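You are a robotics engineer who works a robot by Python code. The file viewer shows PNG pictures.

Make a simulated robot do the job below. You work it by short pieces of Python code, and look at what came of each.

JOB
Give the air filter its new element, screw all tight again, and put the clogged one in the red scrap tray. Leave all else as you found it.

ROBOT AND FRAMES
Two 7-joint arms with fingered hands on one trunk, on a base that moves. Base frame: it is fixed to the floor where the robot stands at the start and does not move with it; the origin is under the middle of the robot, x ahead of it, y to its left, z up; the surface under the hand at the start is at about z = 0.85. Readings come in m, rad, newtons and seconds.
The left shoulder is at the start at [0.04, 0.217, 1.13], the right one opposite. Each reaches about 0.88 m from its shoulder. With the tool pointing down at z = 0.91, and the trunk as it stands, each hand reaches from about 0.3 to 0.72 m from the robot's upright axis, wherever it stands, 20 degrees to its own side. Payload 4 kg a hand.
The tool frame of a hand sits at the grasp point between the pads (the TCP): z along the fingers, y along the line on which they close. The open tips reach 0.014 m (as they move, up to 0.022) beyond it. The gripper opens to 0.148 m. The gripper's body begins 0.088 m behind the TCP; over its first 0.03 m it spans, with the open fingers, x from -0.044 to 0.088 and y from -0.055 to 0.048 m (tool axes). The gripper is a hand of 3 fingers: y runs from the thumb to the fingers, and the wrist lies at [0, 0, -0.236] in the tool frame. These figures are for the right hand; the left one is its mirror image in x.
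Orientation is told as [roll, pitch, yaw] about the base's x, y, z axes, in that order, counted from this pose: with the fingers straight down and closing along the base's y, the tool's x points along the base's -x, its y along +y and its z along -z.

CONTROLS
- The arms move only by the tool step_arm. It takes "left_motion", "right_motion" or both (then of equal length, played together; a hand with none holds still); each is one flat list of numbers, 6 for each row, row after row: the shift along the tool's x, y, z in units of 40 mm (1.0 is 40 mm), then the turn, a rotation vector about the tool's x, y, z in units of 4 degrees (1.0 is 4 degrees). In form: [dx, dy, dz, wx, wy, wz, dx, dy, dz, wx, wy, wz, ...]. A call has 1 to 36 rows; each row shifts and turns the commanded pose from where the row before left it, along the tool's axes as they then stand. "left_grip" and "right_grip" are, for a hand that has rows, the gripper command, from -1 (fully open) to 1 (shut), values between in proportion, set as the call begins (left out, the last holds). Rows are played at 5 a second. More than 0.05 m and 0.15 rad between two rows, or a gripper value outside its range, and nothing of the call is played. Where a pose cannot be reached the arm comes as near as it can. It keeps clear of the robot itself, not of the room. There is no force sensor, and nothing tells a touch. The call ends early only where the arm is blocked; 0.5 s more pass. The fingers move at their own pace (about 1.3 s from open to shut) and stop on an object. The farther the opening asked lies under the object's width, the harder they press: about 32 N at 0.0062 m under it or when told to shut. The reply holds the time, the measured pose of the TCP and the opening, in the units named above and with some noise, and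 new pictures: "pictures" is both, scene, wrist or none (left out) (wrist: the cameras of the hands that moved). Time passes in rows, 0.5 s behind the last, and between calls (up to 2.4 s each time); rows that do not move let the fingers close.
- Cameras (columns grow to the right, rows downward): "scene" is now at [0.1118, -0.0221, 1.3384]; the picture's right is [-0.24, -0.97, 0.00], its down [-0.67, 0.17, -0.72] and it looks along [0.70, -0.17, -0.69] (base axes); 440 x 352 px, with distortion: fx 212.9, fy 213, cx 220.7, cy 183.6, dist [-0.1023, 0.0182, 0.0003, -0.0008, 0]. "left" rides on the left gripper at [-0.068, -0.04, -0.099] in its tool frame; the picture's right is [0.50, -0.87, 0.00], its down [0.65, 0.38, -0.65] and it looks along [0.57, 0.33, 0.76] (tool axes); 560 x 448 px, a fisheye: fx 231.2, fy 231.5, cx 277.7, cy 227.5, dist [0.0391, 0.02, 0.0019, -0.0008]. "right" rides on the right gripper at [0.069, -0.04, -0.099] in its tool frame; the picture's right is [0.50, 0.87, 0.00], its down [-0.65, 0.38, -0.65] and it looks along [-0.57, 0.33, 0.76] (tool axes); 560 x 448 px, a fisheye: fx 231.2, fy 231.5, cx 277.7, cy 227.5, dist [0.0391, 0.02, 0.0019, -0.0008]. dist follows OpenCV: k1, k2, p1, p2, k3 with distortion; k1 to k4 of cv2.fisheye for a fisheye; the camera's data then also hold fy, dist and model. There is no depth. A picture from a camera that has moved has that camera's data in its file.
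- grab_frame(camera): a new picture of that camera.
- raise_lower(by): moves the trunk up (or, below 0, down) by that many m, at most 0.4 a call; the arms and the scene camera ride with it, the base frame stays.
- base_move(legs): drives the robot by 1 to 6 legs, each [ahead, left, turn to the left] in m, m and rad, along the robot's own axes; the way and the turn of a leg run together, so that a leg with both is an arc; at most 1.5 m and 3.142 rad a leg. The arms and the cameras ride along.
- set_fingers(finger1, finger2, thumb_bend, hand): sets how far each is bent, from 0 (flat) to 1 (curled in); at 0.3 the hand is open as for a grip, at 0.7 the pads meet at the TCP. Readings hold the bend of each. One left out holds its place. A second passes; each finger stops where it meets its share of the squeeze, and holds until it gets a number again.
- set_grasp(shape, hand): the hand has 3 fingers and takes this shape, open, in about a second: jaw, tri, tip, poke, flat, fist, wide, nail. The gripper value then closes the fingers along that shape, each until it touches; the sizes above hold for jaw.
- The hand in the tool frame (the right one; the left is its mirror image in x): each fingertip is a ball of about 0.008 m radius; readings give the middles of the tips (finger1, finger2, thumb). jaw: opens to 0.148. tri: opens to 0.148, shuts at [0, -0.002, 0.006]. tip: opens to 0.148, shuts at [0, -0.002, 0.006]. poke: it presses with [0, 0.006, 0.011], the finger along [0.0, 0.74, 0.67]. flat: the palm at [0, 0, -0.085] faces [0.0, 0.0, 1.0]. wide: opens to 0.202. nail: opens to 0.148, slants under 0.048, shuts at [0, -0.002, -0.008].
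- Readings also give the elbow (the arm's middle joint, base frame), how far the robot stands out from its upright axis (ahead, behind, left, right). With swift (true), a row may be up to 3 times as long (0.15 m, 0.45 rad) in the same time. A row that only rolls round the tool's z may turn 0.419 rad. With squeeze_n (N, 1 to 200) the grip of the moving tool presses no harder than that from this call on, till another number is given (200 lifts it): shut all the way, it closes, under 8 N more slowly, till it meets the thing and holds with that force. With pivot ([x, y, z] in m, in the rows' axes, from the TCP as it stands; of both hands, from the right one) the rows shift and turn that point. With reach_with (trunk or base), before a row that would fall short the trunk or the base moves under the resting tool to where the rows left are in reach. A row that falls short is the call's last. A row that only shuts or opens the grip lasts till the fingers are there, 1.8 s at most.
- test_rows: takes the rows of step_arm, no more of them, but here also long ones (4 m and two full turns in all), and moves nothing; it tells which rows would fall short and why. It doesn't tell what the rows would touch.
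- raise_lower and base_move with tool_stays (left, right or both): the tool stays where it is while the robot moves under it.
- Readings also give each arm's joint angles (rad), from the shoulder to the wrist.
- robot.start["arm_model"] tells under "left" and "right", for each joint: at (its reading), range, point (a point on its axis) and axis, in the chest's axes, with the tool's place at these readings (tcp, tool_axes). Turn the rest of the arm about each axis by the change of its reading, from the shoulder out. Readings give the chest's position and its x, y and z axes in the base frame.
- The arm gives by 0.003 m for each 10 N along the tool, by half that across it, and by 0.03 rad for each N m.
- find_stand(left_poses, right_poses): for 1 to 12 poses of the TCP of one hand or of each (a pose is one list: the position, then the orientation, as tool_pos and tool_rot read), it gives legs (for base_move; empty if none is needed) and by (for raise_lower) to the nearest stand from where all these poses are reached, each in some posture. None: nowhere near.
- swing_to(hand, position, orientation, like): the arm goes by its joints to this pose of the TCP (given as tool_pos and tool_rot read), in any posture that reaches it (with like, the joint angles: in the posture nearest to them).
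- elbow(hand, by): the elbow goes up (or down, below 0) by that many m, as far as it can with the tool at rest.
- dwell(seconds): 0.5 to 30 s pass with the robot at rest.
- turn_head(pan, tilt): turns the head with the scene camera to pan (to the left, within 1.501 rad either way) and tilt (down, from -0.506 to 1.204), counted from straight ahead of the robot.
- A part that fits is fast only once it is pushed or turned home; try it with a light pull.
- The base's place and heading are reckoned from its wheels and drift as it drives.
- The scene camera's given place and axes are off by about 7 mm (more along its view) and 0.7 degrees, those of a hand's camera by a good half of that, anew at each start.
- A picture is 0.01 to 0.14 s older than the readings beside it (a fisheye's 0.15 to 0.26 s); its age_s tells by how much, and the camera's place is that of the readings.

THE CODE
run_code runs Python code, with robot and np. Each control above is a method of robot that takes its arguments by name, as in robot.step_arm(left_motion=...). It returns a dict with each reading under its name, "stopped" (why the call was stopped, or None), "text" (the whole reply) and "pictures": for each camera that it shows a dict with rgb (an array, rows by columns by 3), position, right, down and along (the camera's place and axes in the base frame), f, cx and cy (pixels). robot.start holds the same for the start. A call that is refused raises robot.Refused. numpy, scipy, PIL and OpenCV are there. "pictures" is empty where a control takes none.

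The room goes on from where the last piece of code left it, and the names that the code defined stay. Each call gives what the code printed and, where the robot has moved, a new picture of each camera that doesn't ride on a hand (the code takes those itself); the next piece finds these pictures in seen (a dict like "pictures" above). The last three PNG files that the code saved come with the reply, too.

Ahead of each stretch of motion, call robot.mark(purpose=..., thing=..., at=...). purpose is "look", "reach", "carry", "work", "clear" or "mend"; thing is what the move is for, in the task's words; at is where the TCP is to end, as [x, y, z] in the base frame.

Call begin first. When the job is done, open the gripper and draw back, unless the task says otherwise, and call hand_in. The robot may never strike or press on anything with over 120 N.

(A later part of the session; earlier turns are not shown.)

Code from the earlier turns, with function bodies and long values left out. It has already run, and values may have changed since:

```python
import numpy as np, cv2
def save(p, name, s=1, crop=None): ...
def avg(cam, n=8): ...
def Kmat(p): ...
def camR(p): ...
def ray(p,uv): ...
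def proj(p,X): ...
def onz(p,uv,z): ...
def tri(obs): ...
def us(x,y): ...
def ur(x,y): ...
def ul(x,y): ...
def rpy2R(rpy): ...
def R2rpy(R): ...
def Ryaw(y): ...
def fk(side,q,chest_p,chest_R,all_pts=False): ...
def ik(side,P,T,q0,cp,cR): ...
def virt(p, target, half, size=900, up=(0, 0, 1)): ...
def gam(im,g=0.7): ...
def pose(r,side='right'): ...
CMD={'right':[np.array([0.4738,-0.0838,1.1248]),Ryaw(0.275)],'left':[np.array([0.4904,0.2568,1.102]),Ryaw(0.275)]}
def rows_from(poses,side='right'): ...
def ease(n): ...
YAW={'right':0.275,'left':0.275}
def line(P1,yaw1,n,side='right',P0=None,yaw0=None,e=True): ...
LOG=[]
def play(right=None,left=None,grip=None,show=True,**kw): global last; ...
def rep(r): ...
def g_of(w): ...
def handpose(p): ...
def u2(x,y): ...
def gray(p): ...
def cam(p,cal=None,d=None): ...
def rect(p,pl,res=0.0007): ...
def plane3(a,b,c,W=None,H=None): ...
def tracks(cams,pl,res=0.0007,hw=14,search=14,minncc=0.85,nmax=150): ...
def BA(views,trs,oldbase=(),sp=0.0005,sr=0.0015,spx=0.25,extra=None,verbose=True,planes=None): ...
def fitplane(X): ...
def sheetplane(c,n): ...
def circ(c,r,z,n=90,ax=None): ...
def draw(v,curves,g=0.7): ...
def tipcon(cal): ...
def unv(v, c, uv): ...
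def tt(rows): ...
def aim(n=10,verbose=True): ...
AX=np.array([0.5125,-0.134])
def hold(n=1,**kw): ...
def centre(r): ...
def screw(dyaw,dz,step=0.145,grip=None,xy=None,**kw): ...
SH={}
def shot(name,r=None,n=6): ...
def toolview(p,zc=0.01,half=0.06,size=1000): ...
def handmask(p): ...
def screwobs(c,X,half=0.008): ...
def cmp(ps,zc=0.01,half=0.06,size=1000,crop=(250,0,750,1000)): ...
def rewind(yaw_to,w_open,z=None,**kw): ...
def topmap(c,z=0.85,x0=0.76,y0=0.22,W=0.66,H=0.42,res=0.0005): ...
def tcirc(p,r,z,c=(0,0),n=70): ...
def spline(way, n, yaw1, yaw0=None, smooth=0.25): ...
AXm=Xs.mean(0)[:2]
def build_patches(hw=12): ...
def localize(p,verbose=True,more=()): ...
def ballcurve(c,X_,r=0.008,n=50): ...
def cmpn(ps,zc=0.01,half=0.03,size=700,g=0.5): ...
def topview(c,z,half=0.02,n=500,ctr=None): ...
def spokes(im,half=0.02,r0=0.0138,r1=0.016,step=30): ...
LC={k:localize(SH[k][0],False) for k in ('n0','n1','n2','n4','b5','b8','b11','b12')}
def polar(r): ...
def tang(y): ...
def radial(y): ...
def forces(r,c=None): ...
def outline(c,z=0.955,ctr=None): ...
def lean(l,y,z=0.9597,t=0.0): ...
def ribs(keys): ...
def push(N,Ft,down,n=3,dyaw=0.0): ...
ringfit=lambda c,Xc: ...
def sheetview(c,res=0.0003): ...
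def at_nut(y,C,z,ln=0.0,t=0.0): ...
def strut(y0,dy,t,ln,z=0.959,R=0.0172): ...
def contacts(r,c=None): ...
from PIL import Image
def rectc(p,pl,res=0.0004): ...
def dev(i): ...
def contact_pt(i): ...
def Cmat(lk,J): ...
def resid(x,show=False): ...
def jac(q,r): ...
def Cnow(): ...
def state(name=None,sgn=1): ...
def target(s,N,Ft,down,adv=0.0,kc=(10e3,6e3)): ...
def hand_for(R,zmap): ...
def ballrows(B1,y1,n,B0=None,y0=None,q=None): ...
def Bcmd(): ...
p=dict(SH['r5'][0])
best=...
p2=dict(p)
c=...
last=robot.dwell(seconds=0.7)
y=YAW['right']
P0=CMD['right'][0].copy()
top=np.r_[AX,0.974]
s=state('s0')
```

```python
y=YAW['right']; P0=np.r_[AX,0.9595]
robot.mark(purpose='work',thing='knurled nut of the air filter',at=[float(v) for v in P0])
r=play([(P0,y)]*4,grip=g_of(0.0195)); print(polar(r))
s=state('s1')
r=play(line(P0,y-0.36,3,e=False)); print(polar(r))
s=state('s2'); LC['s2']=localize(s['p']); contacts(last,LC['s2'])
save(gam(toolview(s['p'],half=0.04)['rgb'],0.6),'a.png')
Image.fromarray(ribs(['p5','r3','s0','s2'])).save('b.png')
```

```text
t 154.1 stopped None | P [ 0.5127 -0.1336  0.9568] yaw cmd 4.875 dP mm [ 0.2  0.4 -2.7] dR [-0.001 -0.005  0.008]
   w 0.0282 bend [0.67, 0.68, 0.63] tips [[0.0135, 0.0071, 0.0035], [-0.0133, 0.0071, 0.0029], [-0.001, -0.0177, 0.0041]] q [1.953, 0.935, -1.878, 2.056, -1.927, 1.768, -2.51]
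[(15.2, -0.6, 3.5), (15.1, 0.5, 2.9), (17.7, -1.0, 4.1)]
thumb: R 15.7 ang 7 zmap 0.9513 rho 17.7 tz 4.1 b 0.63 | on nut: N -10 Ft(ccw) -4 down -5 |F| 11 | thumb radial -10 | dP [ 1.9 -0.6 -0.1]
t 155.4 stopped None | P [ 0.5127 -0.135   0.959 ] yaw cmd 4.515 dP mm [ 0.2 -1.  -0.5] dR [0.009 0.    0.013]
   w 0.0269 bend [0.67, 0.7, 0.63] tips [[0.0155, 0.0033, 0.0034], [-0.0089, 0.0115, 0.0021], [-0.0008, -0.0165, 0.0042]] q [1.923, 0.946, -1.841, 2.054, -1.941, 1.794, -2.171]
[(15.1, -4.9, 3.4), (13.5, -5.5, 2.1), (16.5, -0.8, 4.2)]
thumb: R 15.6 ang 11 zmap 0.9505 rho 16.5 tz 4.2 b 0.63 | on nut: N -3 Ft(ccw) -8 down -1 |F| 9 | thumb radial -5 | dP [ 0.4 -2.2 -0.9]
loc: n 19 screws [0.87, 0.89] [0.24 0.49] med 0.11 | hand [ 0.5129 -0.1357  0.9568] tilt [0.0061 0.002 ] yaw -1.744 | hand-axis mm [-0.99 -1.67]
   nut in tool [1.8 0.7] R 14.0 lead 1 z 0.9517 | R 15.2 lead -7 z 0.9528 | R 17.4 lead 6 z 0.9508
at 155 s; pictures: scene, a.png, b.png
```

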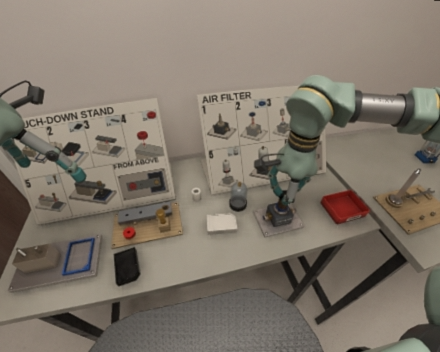

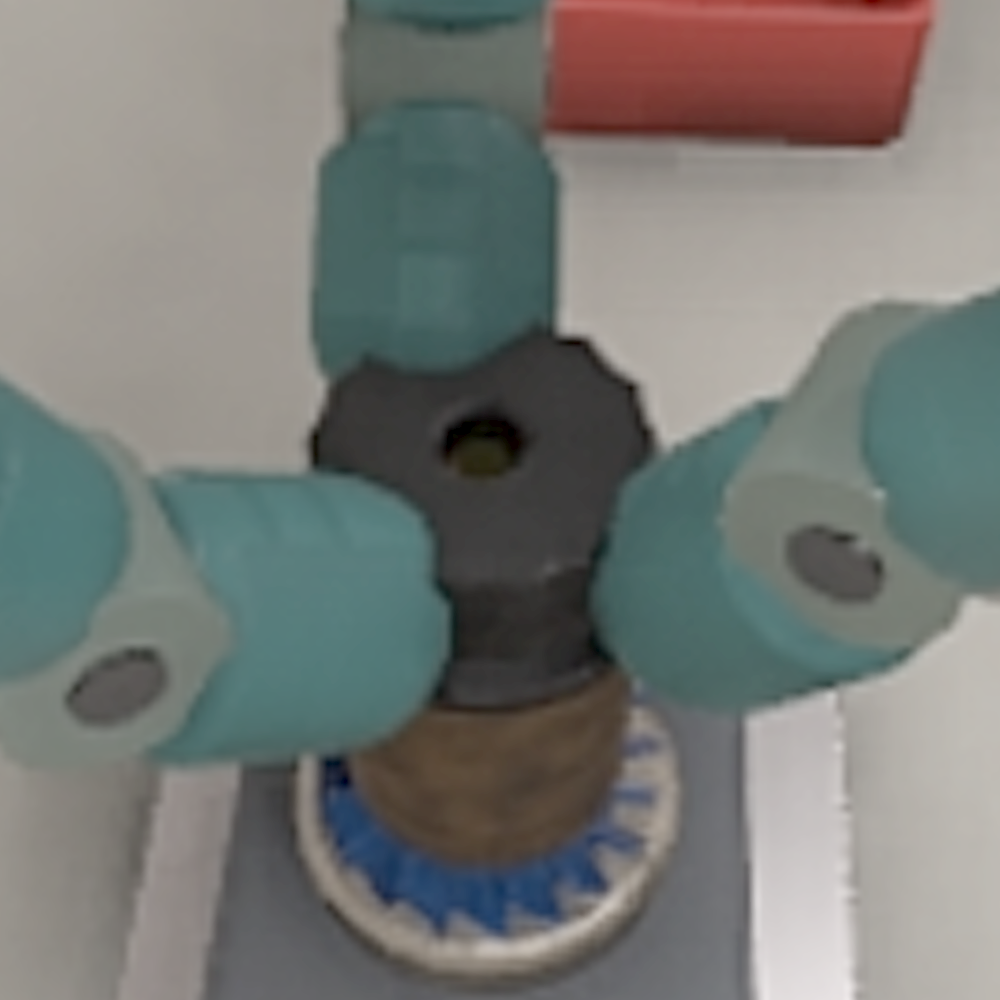

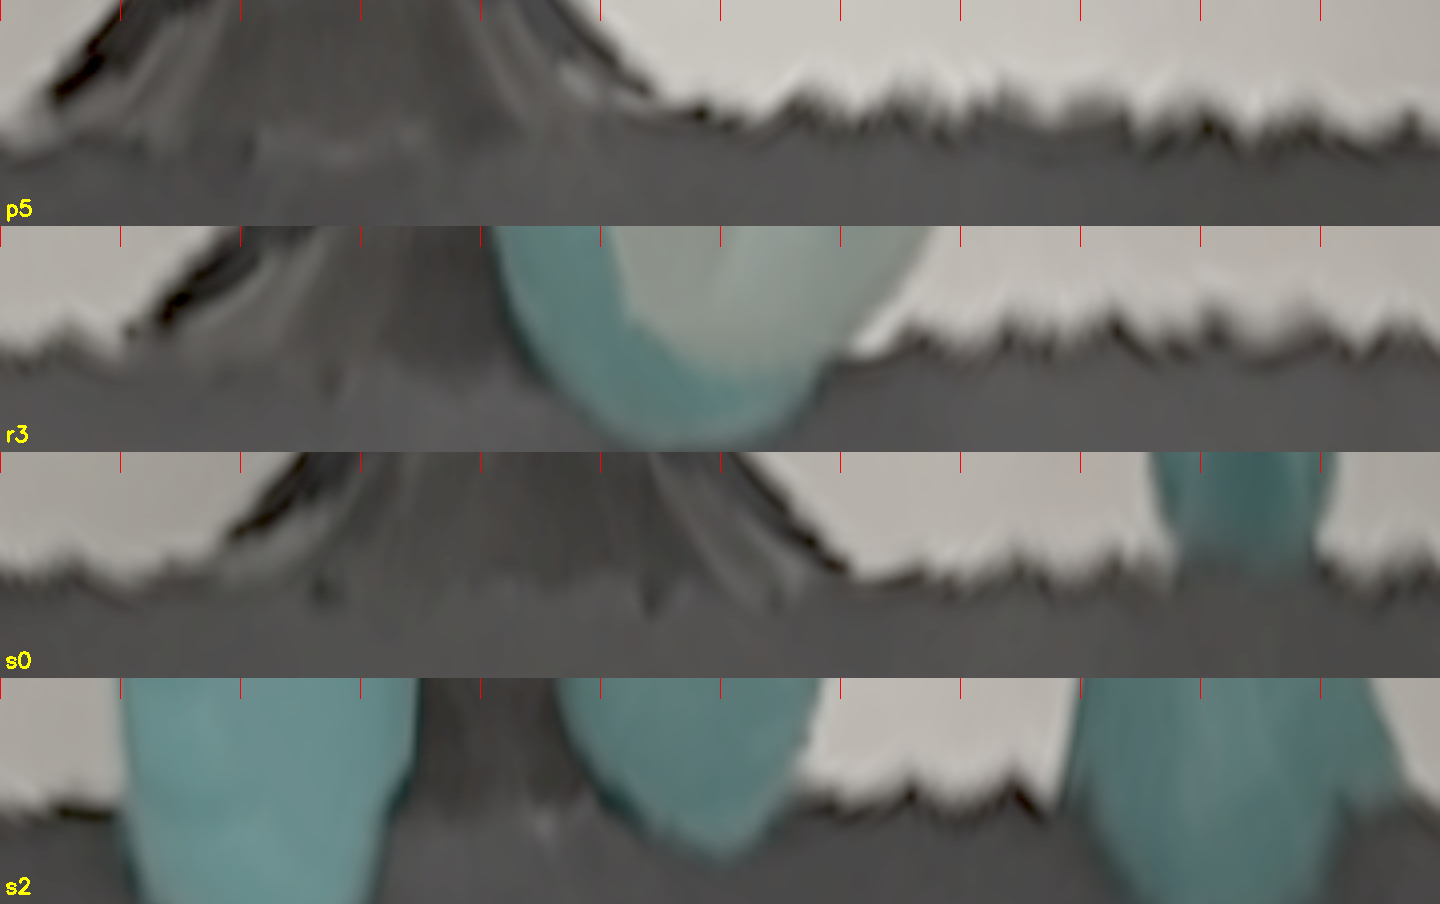

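```python
y=YAW['right']; P0=CMD['right'][0]+[0,0,0.007]
robot.mark(purpose='work',thing='knurled nut of the air filter',at=[float(v) for v in P0])
r=play(line(P0,y,2,e=False)); print(polar(r))
s=state('s3'); LC['s3']=localize(s['p']); contacts(last,LC['s3'])
a=gam(toolview(s['p'],half=0.04,size=700)['rgb'],0.6)
last=robot.dwell(seconds=0.8); LOG.append((last,CMD['right'][0].copy(),YAW['right'])); print(polar(last))
s=state('s4'); LC['s4']=localize(s['p']); contacts(last,LC['s4'])
save(np.hstack([a,gam(toolview(s['p'],half=0.04,size=700)['rgb'],0.6)]),'a.png')
```

```text
t 156.4 stopped None | P [ 0.5121 -0.1345  0.9596] yaw cmd 4.515 dP mm [-0.4 -0.5 -6.9] dR [-0.001  0.006  0.017]
   w 0.0264 bend [0.68, 0.69, 0.63] tips [[0.0145, 0.0041, 0.0037], [-0.0093, 0.0107, 0.0038], [0.0, -0.0182, 0.003]] q [1.929, 0.937, -1.843, 2.051, -1.937, 1.805, -2.175]
[(14.6, -3.7, 3.7), (13.4, -4.6, 3.8), (18.2, 0.0, 3.0)]
thumb: R 16.9 ang 4 zmap 0.9529 rho 18.2 tz 3.0 b 0.63 | on nut: N -21 Ft(ccw) 13 down -33 |F| 42 | thumb radial -20 | dP [ 0.9 -1.2 -6.8]
loc: n 17 screws [0.87, 0.91] [0.32 0.38] med 0.13 | hand [ 0.5133 -0.1351  0.9575] tilt [0.0011 0.009 ] yaw -1.7493 | hand-axis mm [-0.66 -1.03]
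   nut in tool [1.1 0.5] R 13.8 lead 1 z 0.9519 | R 14.6 lead -5 z 0.9518 | R 18.8 lead 3 z 0.9528
[(11.8, -2.9, 2.9), (15.7, -2.6, 2.8), (18.2, 0.0, 3.0)]
thumb: R 17.3 ang -12 zmap 0.9540 rho 18.2 tz 3.0 b 0.63 | on nut: N -13 Ft(ccw) 39 down -40 |F| 58 | thumb radial -21 | dP [ 1.7  3.4 -5.6]
loc: n 16 screws [0.84, 0.87] [0.47 0.52] med 0.14 | hand [ 0.514  -0.1316  0.9585] tilt [-0.0011  0.0051] yaw -1.7509 | hand-axis mm [0.03 2.45]
   nut in tool [-2.4  0.4] R 14.4 lead 4 z 0.9538 | R 13.8 lead 5 z 0.9539 | R 18.8 lead -7 z 0.9538
at 157 s; pictures: scene, a.png
```

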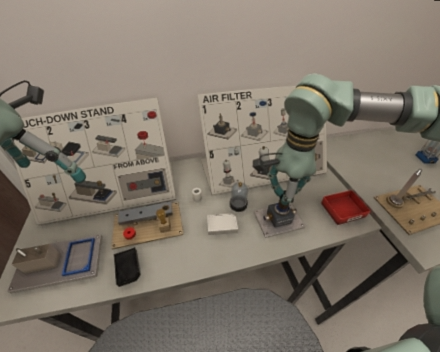

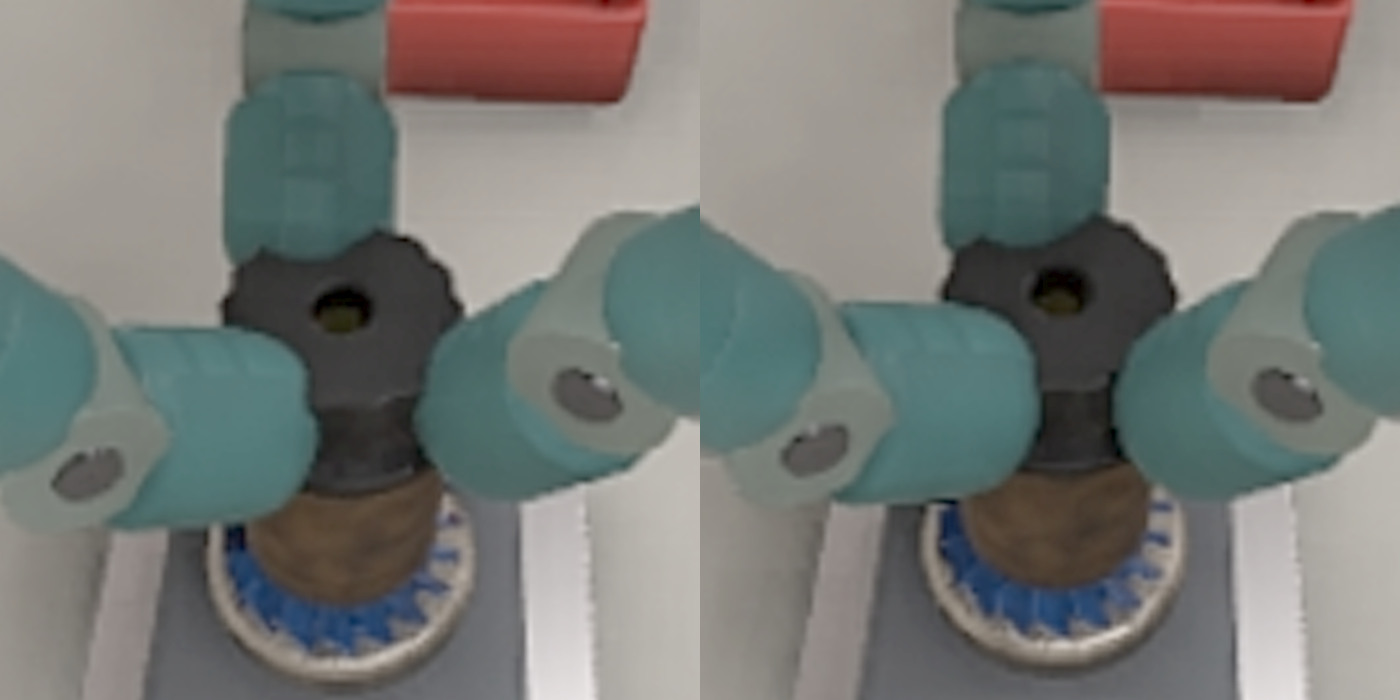

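```python
def ribphase(c,z=0.955,show=False):
    ctr=AXm.copy()
    for it in range(3):
        ang=np.radians(np.arange(0,360,1.0)); rr=np.arange(0.0095,0.017,0.00005)
        G=np.stack([ctr[0]+rr[None]*np.cos(ang)[:,None],ctr[1]+rr[None]*np.sin(ang)[:,None],np.full((360,len(rr)),z)],-1)
        uv=proj(c,G.reshape(-1,3)).reshape(360,len(rr),2).astype(np.float32)
        im=cv2.remap(c['rgb'].astype(np.float32),uv[...,0],uv[...,1],cv2.INTER_LINEAR)
        g=im.mean(2); inn=g[:,5:25].mean(1); out=g[:,105:125].mean(1); col=im[:,100:125].mean(1)
        o=np.array(c['position'])[:2]-ctr; far=np.cos(ang-np.arctan2(o[1],o[0]))<0.15
        ok=far&(out>110)&(inn<70)&(abs(col[:,0]-col[:,1])<22)&(g[:,105:125].std(1)<12)&(abs(im[:,5:25,1]-im[:,5:25,0]).mean(1)<8)
        ok=cv2.erode(ok.astype(np.uint8)[:,None],np.ones((7,1),np.uint8)).ravel()>0
        if ok.sum()<45: return None
        fr=np.clip((out[:,None]-g[:,25:105])/(out-inn)[:,None],-0.3,1.3); R=rr[25]+fr.sum(1)*0.00005
        a=ang[ok]; A=np.c_[np.cos(a),np.sin(a),np.cos(14*a),np.sin(14*a),np.ones(len(a))]
        A2=np.vstack([A,[0,0,0,0,3]]); x=np.linalg.lstsq(A2,np.r_[R[ok],3*0.01275],rcond=None)[0]
        ctr=ctr+x[:2]
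    ph=np.degrees(np.arctan2(x[3],x[2]))/14
    return dict(ph=ph%(360/14),amp=np.hypot(x[2],x[3])*1000,n=int(ok.sum()),ctr=(ctr-AXm)*1000,r=x[4]*1000,rms=np.std(A@x-R[ok])*1000)
for k in LC:
    if k[0]=='b': continue
    q=ribphase(LC[k])
    print(k,SH[k][1]['t'] if k in SH else '', 'yaw %.2f'%SH[k][3], None if q is None else 'ph %.1f amp %.2f n %d ctr %s r %.2f rms %.2f'%(q['ph'],q['amp'],q['n'],np.round(q['ctr'],1),q['r'],q['rms']))
```

```text
n0 73.4 yaw -0.75 ph 16.1 amp 0.30 n 107 ctr [0.7 0.6] r 12.92 rms 0.15
n1 74.8 yaw -0.75 ph 16.7 amp 0.28 n 81 ctr [0.7 0.4] r 12.90 rms 0.09
n2 77.2 yaw -0.75 ph 17.2 amp 0.31 n 58 ctr [0.7 0.6] r 12.75 rms 0.05
n4 83.4 yaw 2.15 ph 16.8 amp 0.37 n 191 ctr [ 0.1 -0.1] r 13.12 rms 0.09
n6 86.5 yaw 2.15 ph 17.1 amp 0.30 n 96 ctr [-0.3 -0.1] r 13.09 rms 0.10
n7 87.6 yaw 2.44 None
n5 85.0 yaw 2.15 ph 17.3 amp 0.35 n 136 ctr [ 0.1 -0.3] r 13.09 rms 0.08
n8 88.6 yaw 2.58 None
n9 90.1 yaw 2.58 ph 18.0 amp 0.30 n 131 ctr [-0.5 -0.2] r 13.07 rms 0.08
n10 92.8 yaw 2.58 ph 17.8 amp 0.33 n 190 ctr [-0.  -0.2] r 13.15 rms 0.09
n11 94.3 yaw 2.58 ph 17.6 amp 0.30 n 166 ctr [-0.2 -0. ] r 13.08 rms 0.11
n12 95.6 yaw 2.58 ph 18.2 amp 0.30 n 162 ctr [0.1 0.1] r 13.07 rms 0.12
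n13 95.6 yaw 2.58 ph 18.1 amp 0.29 n 162 ctr [0.1 0.1] r 13.07 rms 0.12
n14 96.1 yaw 2.58 ph 17.6 amp 0.30 n 147 ctr [-0.1 -0.2] r 13.10 rms 0.13
n15 97.7 yaw 2.58 ph 17.6 amp 0.30 n 143 ctr [-0.3 -0.5] r 13.07 rms 0.15
n16 100.5 yaw 2.58 ph 17.6 amp 0.31 n 96 ctr [-0.6 -0.3] r 12.95 rms 0.20
n17 102.9 yaw 2.88 ph 19.6 amp 0.22 n 65 ctr [-1.  -0.4] r 12.83 rms 0.23
n18 105.8 yaw 2.88 ph 18.7 amp 0.34 n 69 ctr [-0.3 -0.3] r 13.13 rms 0.12
n19 107.7 yaw 3.23 ph 19.6 amp 0.41 n 104 ctr [-0.2  0.1] r 13.05 rms 0.11
n20 110.8 yaw 3.23 ph 19.1 amp 0.33 n 191 ctr [-0.2 -0.5] r 13.18 rms 0.08
n21 113.0 yaw 3.23 None
n22 116.1 yaw 3.23 ph 19.9 amp 0.33 n 191 ctr [-0.3 -0.5] r 13.18 rms 0.10
n23 121.0 yaw 2.98 ph 20.0 amp 0.37 n 96 ctr [-0.5 -0.6] r 13.11 rms 0.10
n24 123.3 yaw 2.83 ph 20.0 amp 0.31 n 89 ctr [-0.7 -0.4] r 13.01 rms 0.12
p0 126.7 yaw 3.40 ph 19.3 amp 0.30 n 191 ctr [-0.6 -0.3] r 13.11 rms 0.10
p1 129.4 yaw 3.40 None
p5 135.6 yaw 4.08 ph 19.6 amp 0.36 n 191 ctr [-0.4 -0.5] r 13.14 rms 0.08
q0 138.3 yaw 4.08 ph 18.4 amp 0.36 n 129 ctr [-0.5 -1.1] r 12.99 rms 0.14
r1 144.0 yaw 4.08 ph 19.5 amp 0.31 n 130 ctr [-0.5 -0.7] r 13.14 rms 0.08
r2 146.1 yaw 4.58 ph 19.6 amp 0.33 n 174 ctr [ 0.  -0.9] r 13.12 rms 0.09
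r3 147.4 yaw 4.88 ph 20.1 amp 0.36 n 159 ctr [ 0.5 -0.9] r 13.03 rms 0.10
r4 149.1 yaw 4.88 None
r5 149.1 yaw 4.88 ph 20.4 amp 0.34 n 91 ctr [-0.1 -0.4] r 12.79 rms 0.10
r6 149.8 yaw 4.88 ph 19.9 amp 0.33 n 65 ctr [-0.  -0.9] r 12.77 rms 0.10
s0 152.8 yaw 4.88 ph 21.0 amp 0.29 n 68 ctr [ 0.1 -0.7] r 12.75 rms 0.09
s2 155.4 yaw 4.51 ph 20.7 amp 0.35 n 58 ctr [-0.4 -0.7] r 12.76 rms 0.10
s3 156.4 yaw 4.51 ph 18.4 amp 0.32 n 58 ctr [-0.1 -1. ] r 12.76 rms 0.06
s4 157.2 yaw 4.51 ph 20.3 amp 0.27 n 64 ctr [-0.2 -1. ] r 12.76 rms 0.09
at 157 s; pictures: none, as the robot has not moved
```

```python
y=YAW['right']; P0=np.r_[AX,0.9585]
robot.mark(purpose='mend',thing='knurled nut of the air filter',at=[float(v) for v in P0])
r=play(line(P0,y,4,e=False),grip=g_of(0.046)); print(polar(r))
s=state('s5'); LC['s5']=localize(s['p']); contacts(last,LC['s5'])
def ribphase2(c,z=0.955):
    ctr=AXm.copy()
    for it in range(4):
        ang=np.radians(np.arange(0,360,1.0)); rr=np.arange(0.0105,0.0152,0.00005)
        G=np.stack([ctr[0]+rr[None]*np.cos(ang)[:,None],ctr[1]+rr[None]*np.sin(ang)[:,None],np.full((360,len(rr)),z)],-1)
        uv=proj(c,G.reshape(-1,3)).reshape(360,len(rr),2).astype(np.float32)
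        im=cv2.remap(c['rgb'].astype(np.float32),uv[...,0],uv[...,1],cv2.INTER_LINEAR)
        g=im[...,1]; inn=g[:,0:12].mean(1); out=g[:,-12:].mean(1)
        o=np.array(c['position'])[:2]-ctr; far=np.cos(ang-np.arctan2(o[1],o[0]))<0.1
        ok=far&(out>inn+50)&(inn<70)&(abs(im[:,-12:,0]-im[:,-12:,1]).mean(1)<20)&(g[:,-12:].std(1)<10)&(abs(im[:,:12,1]-im[:,:12,0]).mean(1)<8)
        ok=cv2.erode(ok.astype(np.uint8)[:,None],np.ones((5,1),np.uint8)).ravel()>0
        if ok.sum()<45: return None
        fr=np.clip((out[:,None]-g[:,12:-12])/np.maximum(out-inn,1)[:,None],-0.3,1.3); R=rr[12]+fr.sum(1)*0.00005
        a=ang[ok]; A=np.c_[np.cos(a),np.sin(a),np.cos(14*a),np.sin(14*a),np.ones(len(a))]
        x=np.linalg.lstsq(np.vstack([A,[0,0,0,0,5]]),np.r_[R[ok],5*0.0131],rcond=None)[0]; ctr=ctr+x[:2]
    ph=np.degrees(np.arctan2(x[3],x[2]))/14
    return 'ph %.1f amp %.2f n %d ctr %s r %.2f rms %.2f'%(ph%(360/14),np.hypot(x[2],x[3])*1000,ok.sum(),np.round((ctr-AXm)*1000,1),x[4]*1000,np.std(A@x-R[ok])*1000)
for k in LC:
    if k[0]!='b': print(k,SH[k][1]['t'],'yaw %.2f'%SH[k][3],ribphase2(LC[k]))
Image.fromarray(ribs(['n4','n10','n22','r2','s0','s5'])).save('b.png')
```

```text
t 158.7 stopped None | P [ 0.5139 -0.1338  0.9562] yaw cmd 4.515 dP mm [ 1.4  0.2 -2.3] dR [-0.001  0.     0.004]
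   w 0.046 bend [0.57, 0.58, 0.57] tips [[0.0268, 0.0165, 0.0066], [-0.0273, 0.0151, 0.0057], [-0.0003, -0.0313, 0.0064]] q [1.92, 0.937, -1.843, 2.053, -1.948, 1.798, -2.155]
[(31.5, 0.9, 6.6), (31.2, 0.6, 5.7), (31.3, -0.3, 6.4)]
thumb: R 29.7 ang -1 zmap 0.9460 rho 31.3 tz 6.4 b 0.57 | on nut: N -13 Ft(ccw) 12 down -16 |F| 24 | thumb radial -13 | dP [ 1.5  0.5 -2.2]
loc: n 20 screws [0.86, 0.54, 0.89] [0.6  0.43] med 0.12 | hand [ 0.5142 -0.1339  0.9547] tilt [0.0001 0.0018] yaw -1.7609 | hand-axis mm [0.23 0.13]
   nut in tool [-0.2 -0.2] R 31.7 lead -0 z 0.9463 | R 31.1 lead 0 z 0.9472 | R 31.1 lead -0 z 0.9466
n0 73.4 yaw -0.75 ph 17.3 amp 0.34 n 187 ctr [0.4 0.4] r 13.20 rms 0.11
n1 74.8 yaw -0.75 ph 17.2 amp 0.33 n 148 ctr [0.4 0.3] r 13.13 rms 0.08
n2 77.2 yaw -0.75 ph 17.6 amp 0.32 n 111 ctr [0.6 0.3] r 13.11 rms 0.07
n4 83.4 yaw 2.15 ph 16.9 amp 0.36 n 187 ctr [ 0.2 -0.1] r 13.16 rms 0.08
n6 86.5 yaw 2.15 ph 17.2 amp 0.27 n 101 ctr [-0.3 -0.1] r 13.12 rms 0.14
n7 87.6 yaw 2.44 ph 16.7 amp 0.16 n 52 ctr [-0.6 -0.1] r 13.06 rms 0.18
n5 85.0 yaw 2.15 ph 17.3 amp 0.35 n 138 ctr [ 0.2 -0.3] r 13.13 rms 0.06
n8 88.6 yaw 2.58 None
n9 90.1 yaw 2.58 ph 18.0 amp 0.31 n 142 ctr [-0.4 -0.2] r 13.13 rms 0.09
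n10 92.8 yaw 2.58 ph 17.7 amp 0.34 n 187 ctr [-0.  -0.2] r 13.17 rms 0.08
n11 94.3 yaw 2.58 ph 17.8 amp 0.33 n 165 ctr [-0.1 -0. ] r 13.14 rms 0.08
n12 95.6 yaw 2.58 ph 18.3 amp 0.32 n 162 ctr [0.1 0.1] r 13.13 rms 0.10
n13 95.6 yaw 2.58 ph 18.2 amp 0.32 n 162 ctr [0.1 0.1] r 13.13 rms 0.10
n14 96.1 yaw 2.58 ph 17.7 amp 0.31 n 147 ctr [-0.  -0.1] r 13.17 rms 0.11
n15 97.7 yaw 2.58 ph 17.8 amp 0.32 n 143 ctr [-0.2 -0.5] r 13.15 rms 0.12
n16 100.5 yaw 2.58 ph 17.4 amp 0.35 n 102 ctr [-0.4 -0.3] r 13.06 rms 0.20
n17 102.9 yaw 2.88 ph 20.3 amp 0.33 n 69 ctr [-0.4 -0.4] r 13.06 rms 0.11
n18 105.8 yaw 2.88 ph 18.6 amp 0.37 n 82 ctr [-0.2 -0.3] r 13.19 rms 0.11
n19 107.7 yaw 3.23 ph 19.4 amp 0.40 n 106 ctr [-0.1  0.1] r 13.16 rms 0.10
n20 110.8 yaw 3.23 ph 19.1 amp 0.34 n 187 ctr [-0.2 -0.5] r 13.19 rms 0.08
n21 113.0 yaw 3.23 None
n22 116.1 yaw 3.23 ph 19.8 amp 0.33 n 188 ctr [-0.3 -0.5] r 13.21 rms 0.09
n23 121.0 yaw 2.98 ph 20.0 amp 0.37 n 101 ctr [-0.4 -0.5] r 13.18 rms 0.09
n24 123.3 yaw 2.83 ph 20.1 amp 0.34 n 96 ctr [-0.5 -0.2] r 13.13 rms 0.07
p0 126.7 yaw 3.40 ph 19.1 amp 0.32 n 188 ctr [-0.5 -0.3] r 13.17 rms 0.09
p1 129.4 yaw 3.40 None
p5 135.6 yaw 4.08 ph 19.6 amp 0.36 n 189 ctr [-0.4 -0.5] r 13.18 rms 0.08
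q0 138.3 yaw 4.08 ph 18.6 amp 0.38 n 129 ctr [-0.4 -1. ] r 13.13 rms 0.12
r1 144.0 yaw 4.08 ph 19.5 amp 0.32 n 132 ctr [-0.5 -0.6] r 13.17 rms 0.07
r2 146.1 yaw 4.58 ph 19.7 amp 0.33 n 177 ctr [ 0.  -0.8] r 13.17 rms 0.09
r3 147.4 yaw 4.88 ph 20.0 amp 0.34 n 174 ctr [ 0.5 -0.9] r 13.05 rms 0.13
r4 149.1 yaw 4.88 None
r5 149.1 yaw 4.88 ph 20.7 amp 0.32 n 171 ctr [-0.1 -0.1] r 13.08 rms 0.09
r6 149.8 yaw 4.88 ph 20.0 amp 0.36 n 69 ctr [ 0.3 -0.6] r 13.17 rms 0.09
s0 152.8 yaw 4.88 ph 20.2 amp 0.31 n 138 ctr [ 0.3 -0.3] r 13.13 rms 0.08
s2 155.4 yaw 4.51 ph 19.5 amp 0.32 n 99 ctr [ 0.  -0.6] r 13.13 rms 0.14
s3 156.4 yaw 4.51 ph 18.8 amp 0.33 n 97 ctr [ 0.2 -0.9] r 13.11 rms 0.14
s4 157.2 yaw 4.51 ph 19.4 amp 0.30 n 99 ctr [ 0.1 -0.8] r 13.15 rms 0.12
s5 158.7 yaw 4.51 ph 20.1 amp 0.37 n 145 ctr [-0.  -0.6] r 13.11 rms 0.08
at 159 s; pictures: scene, b.png
```

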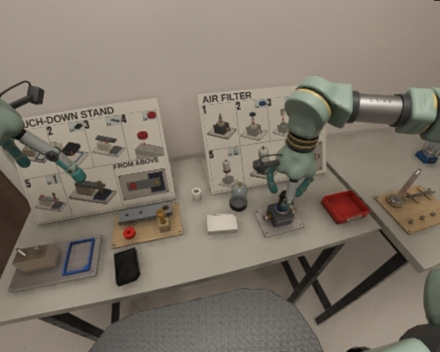

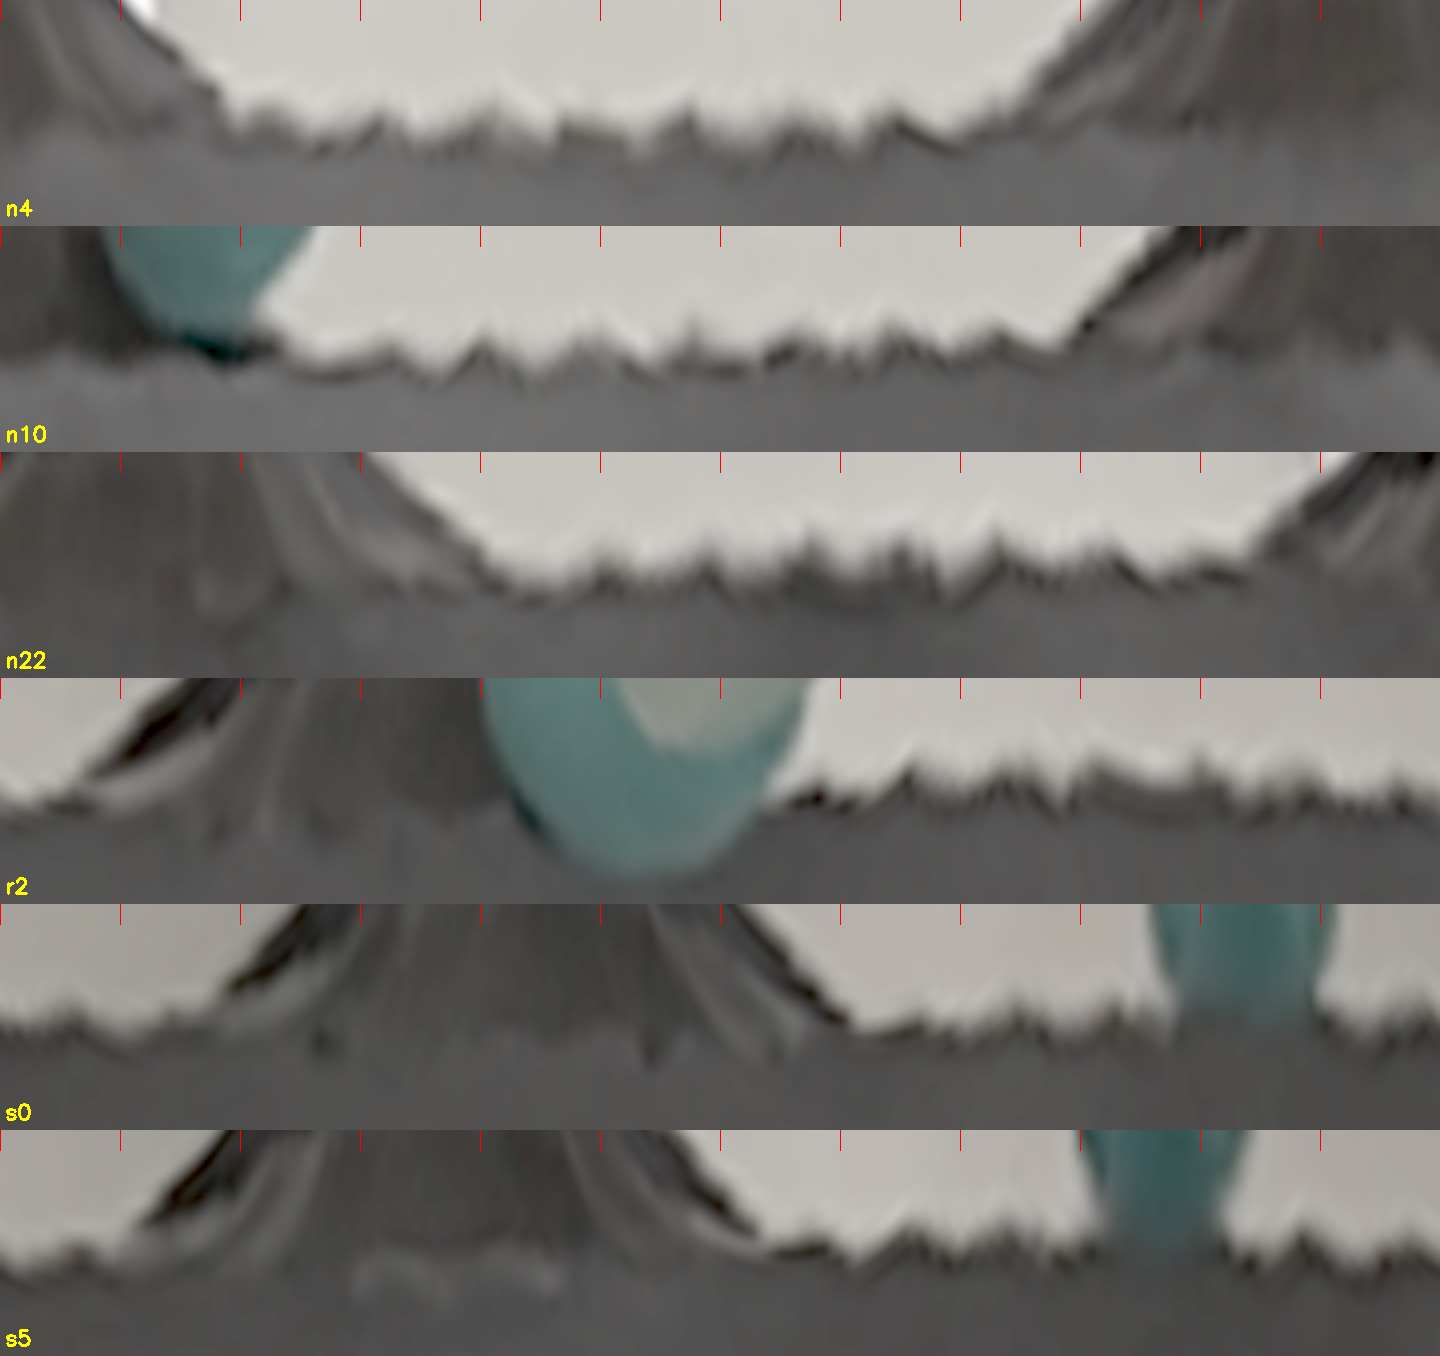

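```python
y=YAW['right']; P0=np.r_[AX,0.9590]
robot.mark(purpose='work',thing='knurled nut of the air filter',at=[float(v) for v in P0])
rows=[(P0,y)]*3+[lean(0.004,y,0.9565),lean(0.008,y,0.953),lean(0.0115,y,0.9495,0.001)]
r=play(rows,grip=g_of(0.0205)); print(polar(r))
s=state('t0'); LC['t0']=localize(s['p']); contacts(last,LC['t0']); print(ribphase2(LC['t0']))
save(gam(toolview(s['p'],half=0.04)['rgb'],0.6),'a.png')
```

```text
t 160.8 stopped None | P [ 0.5157 -0.1331  0.9572] yaw cmd 4.515 dP mm [-7.9  4.1  7.7] dR [-0.001  0.014  0.004]
   w 0.0297 bend [0.7, 0.68, 0.62] tips [[0.0117, 0.0056, 0.0019], [-0.013, 0.0068, 0.0019], [0.0, -0.0188, 0.0033]] q [1.913, 0.929, -1.847, 2.007, -1.932, 1.799, -2.194]
[(12.9, -1.0, 1.9), (14.7, 0.6, 1.9), (18.8, 0.0, 3.3)]
thumb: R 14.5 ang -9 zmap 0.9521 rho 18.8 tz 3.3 b 0.62 | on nut: N 52 Ft(ccw) -25 down 53 |F| 79 | thumb radial 56 | dP [-6.5  4.6  9.5]
loc: n 18 screws [0.85, 0.89] [0.43 0.35] med 0.15 | hand [ 0.5161 -0.1325  0.9567] tilt [-0.      0.0148] yaw -1.7622 | hand-axis mm [2.22 1.6 ]
   nut in tool [-2.  -1.8] R 15.5 lead -3 z 0.9528 | R 14.0 lead 10 z 0.9529 | R 17.1 lead -7 z 0.9518
ph 20.0 amp 0.24 n 98 ctr [ 0.3 -1.1] r 13.09 rms 0.21
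at 161 s; pictures: scene, a.png
```

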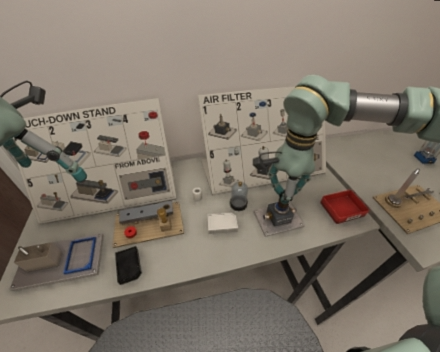

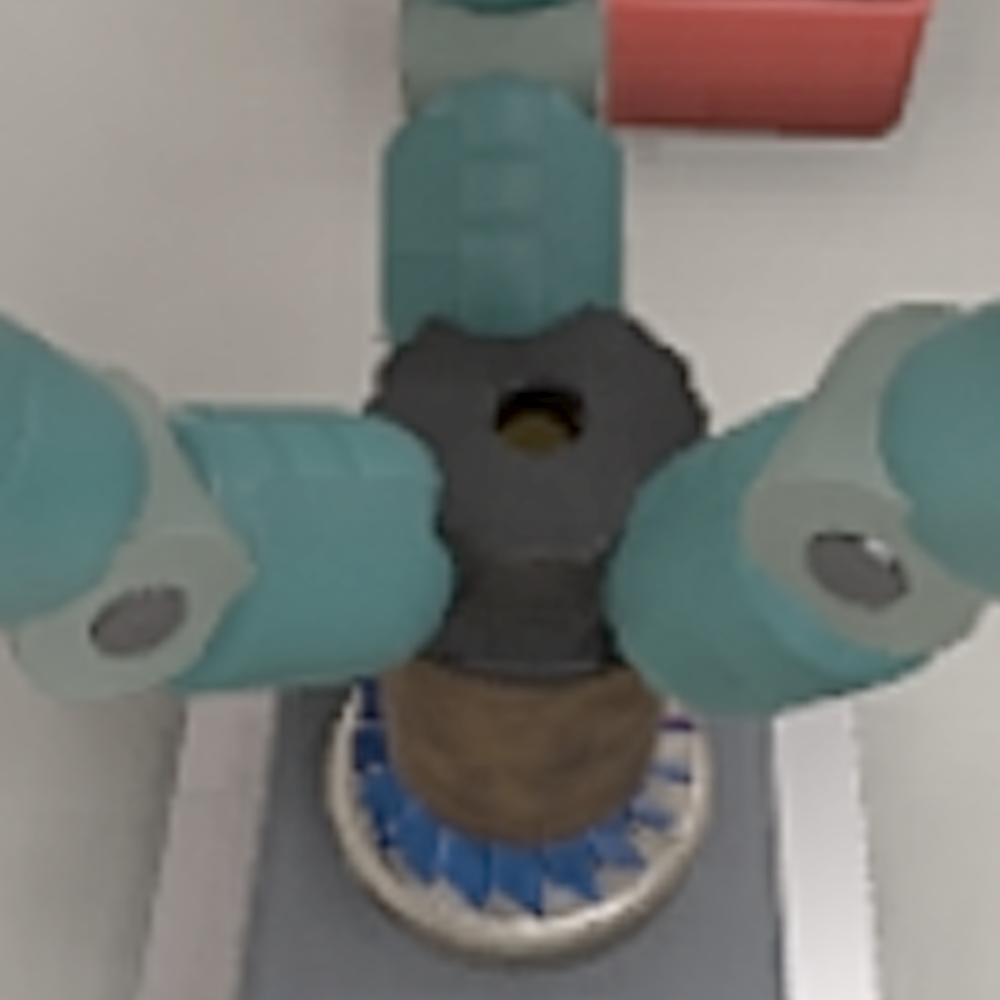

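```python
y=YAW['right']
rows=[lean(0.0125,y+0.11,0.9495,0.004),lean(0.0135,y+0.22,0.9495,0.007),lean(0.0135,y+0.33,0.9495,0.009),lean(0.0135,y+0.44,0.9495,0.0095),lean(0.0135,y+0.55,0.9495,0.0095)]
robot.mark(purpose='work',thing='knurled nut of the air filter',at=[float(v) for v in rows[-1][0]])
r=play(rows); print(polar(r))
s=state('t1'); LC['t1']=localize(s['p']); contacts(last,LC['t1']); print(ribphase2(LC['t1']))
save(gam(toolview(s['p'],half=0.04)['rgb'],0.6),'a.png')
Image.fromarray(ribs(['s5','t0','t1'])).save('b.png')
```

```text
t 162.3 stopped None | P [ 0.5172 -0.1301  0.9572] yaw cmd 5.065 dP mm [-11.3   8.2   7.7] dR [-0.003  0.029 -0.007]
   w 0.0305 bend [0.71, 0.69, 0.61] tips [[0.0077, 0.0049, 0.0014], [-0.014, 0.0036, 0.0018], [0.0004, -0.0208, 0.0034]] q [1.944, 0.916, -1.897, 1.983, -1.888, 1.763, -2.744]
[(9.1, 0.4, 1.4), (13.9, 3.9, 1.8), (20.8, 0.4, 3.4)]
thumb: R 14.8 ang -5 zmap 0.9526 rho 20.8 tz 3.4 b 0.61 | on nut: N 75 Ft(ccw) 21 down 60 |F| 99 | thumb radial 73 | dP [-10.8   7.    9.8]
loc: n 36 screws [0.86, 0.4, 0.69, 0.89] [0.47 0.08] med 0.07 | hand [ 0.5177 -0.1304  0.9564] tilt [0.0005 0.0303] yaw -1.2308 | hand-axis mm [3.78 3.69]
   nut in tool [-2.3 -4.6] R 13.8 lead -11 z 0.9531 | R 14.3 lead 21 z 0.9525 | R 16.4 lead -8 z 0.9518
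ph 17.6 amp 0.30 n 82 ctr [ 0.7 -0.5] r 13.09 rms 0.17
at 162 s; pictures: scene, a.png, b.png
```

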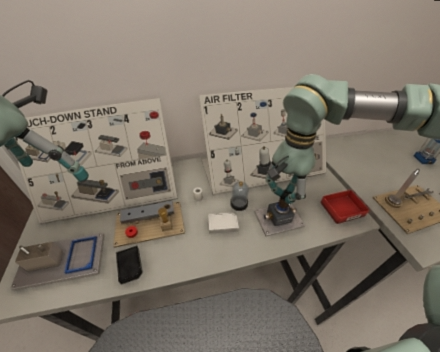

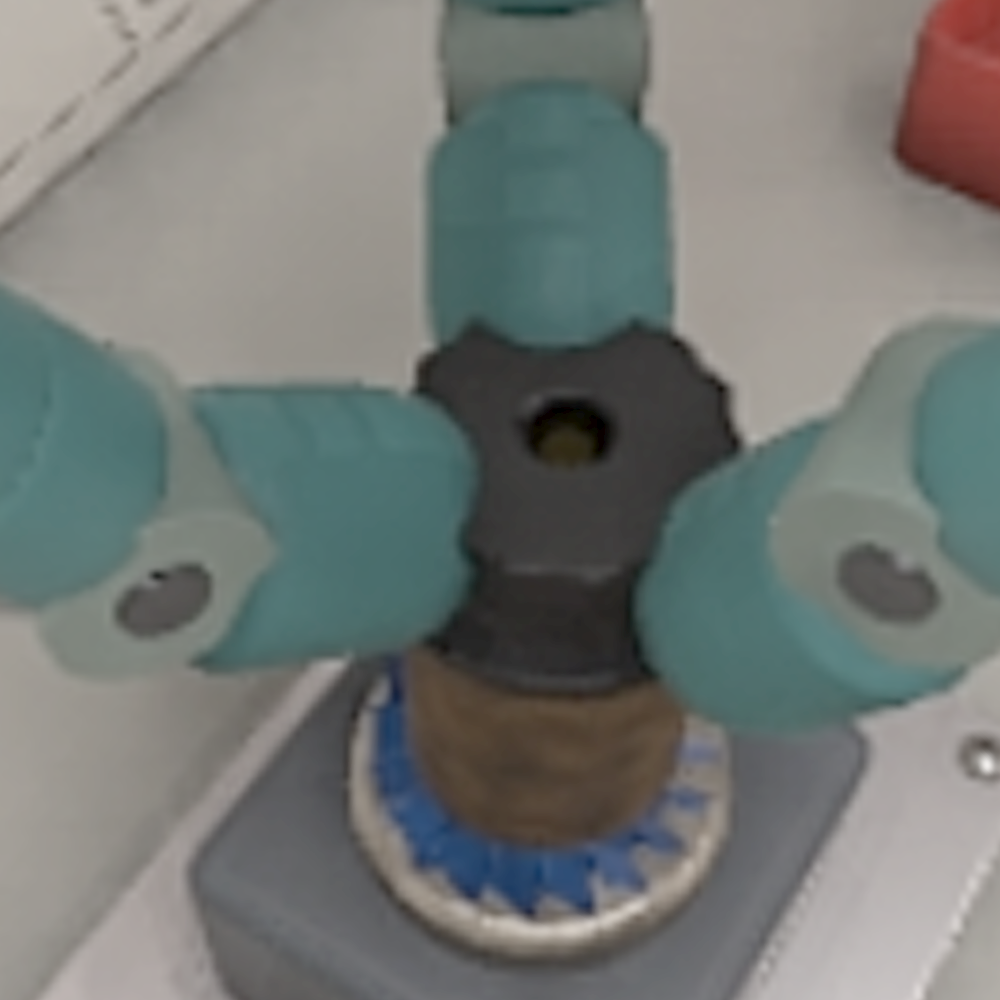

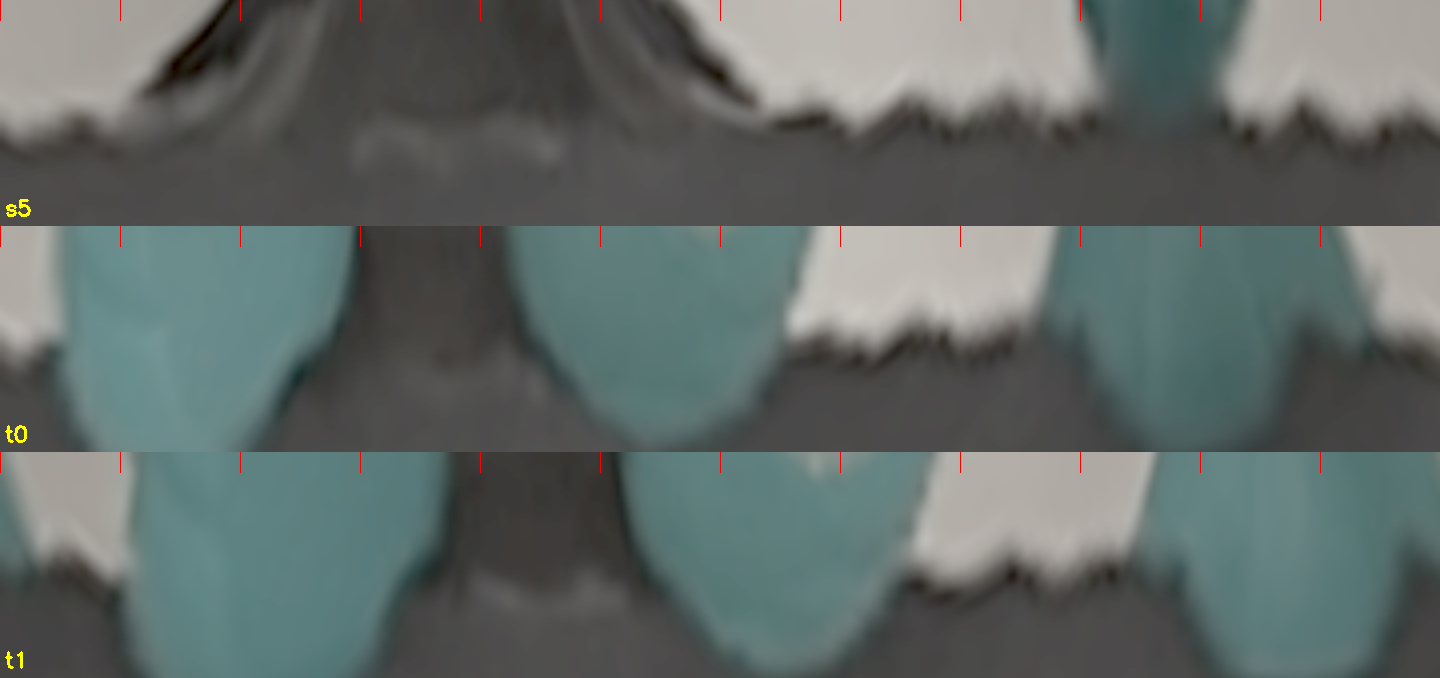

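```python
y=YAW['right']
rows=[lean(0.0135,y+0.1,0.9495,0.0095),lean(0.0135,y+0.2,0.9495,0.0095),lean(0.008,y+0.22,0.954,0.005),lean(0.002,y+0.22,0.959,0.0)]
robot.mark(purpose='work',thing='knurled nut of the air filter',at=[AX[0],AX[1],0.959])
r=play(rows); print(polar(r))
s=state('t2'); LC['t2']=localize(s['p']); contacts(last,LC['t2']); print(ribphase2(LC['t2']))
Image.fromarray(ribs(['s5','t0','t1','t2'])).save('b.png')
```

```text
t 163.8 stopped None | P [ 0.5139 -0.1303  0.958 ] yaw cmd 5.285 dP mm [-0.3  2.6 -1. ] dR [-0.007  0.009  0.004]
   w 0.0292 bend [0.71, 0.68, 0.62] tips [[0.0078, 0.0074, 0.002], [-0.0154, 0.0047, 0.0016], [0.0002, -0.0189, 0.0034]] q [1.97, 0.915, -1.909, 2.037, -1.897, 1.752, -2.915]
[(10.5, 2.5, 2.0), (15.7, 3.6, 1.6), (18.9, 0.2, 3.4)]
thumb: R 14.7 ang -10 zmap 0.9523 rho 18.9 tz 3.4 b 0.62 | on nut: N -10 Ft(ccw) 13 down -7 |F| 18 | thumb radial -12 | dP [0.5 3.2 0.4]
loc: n 26 screws [0.82, 0.4, 0.64, 0.91] [0.28 0.08] med 0.08 | hand [ 0.5148 -0.1302  0.9569] tilt [-0.0032  0.0135] yaw -0.9968 | hand-axis mm [0.83 3.85]
   nut in tool [-2.8 -2.7] R 14.7 lead -0 z 0.9530 | R 14.6 lead 14 z 0.9533 | R 16.5 lead -10 z 0.9519
ph 5.3 amp 0.27 n 86 ctr [ 1.1 -0.2] r 13.04 rms 0.19
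at 164 s; pictures: scene, b.png
```

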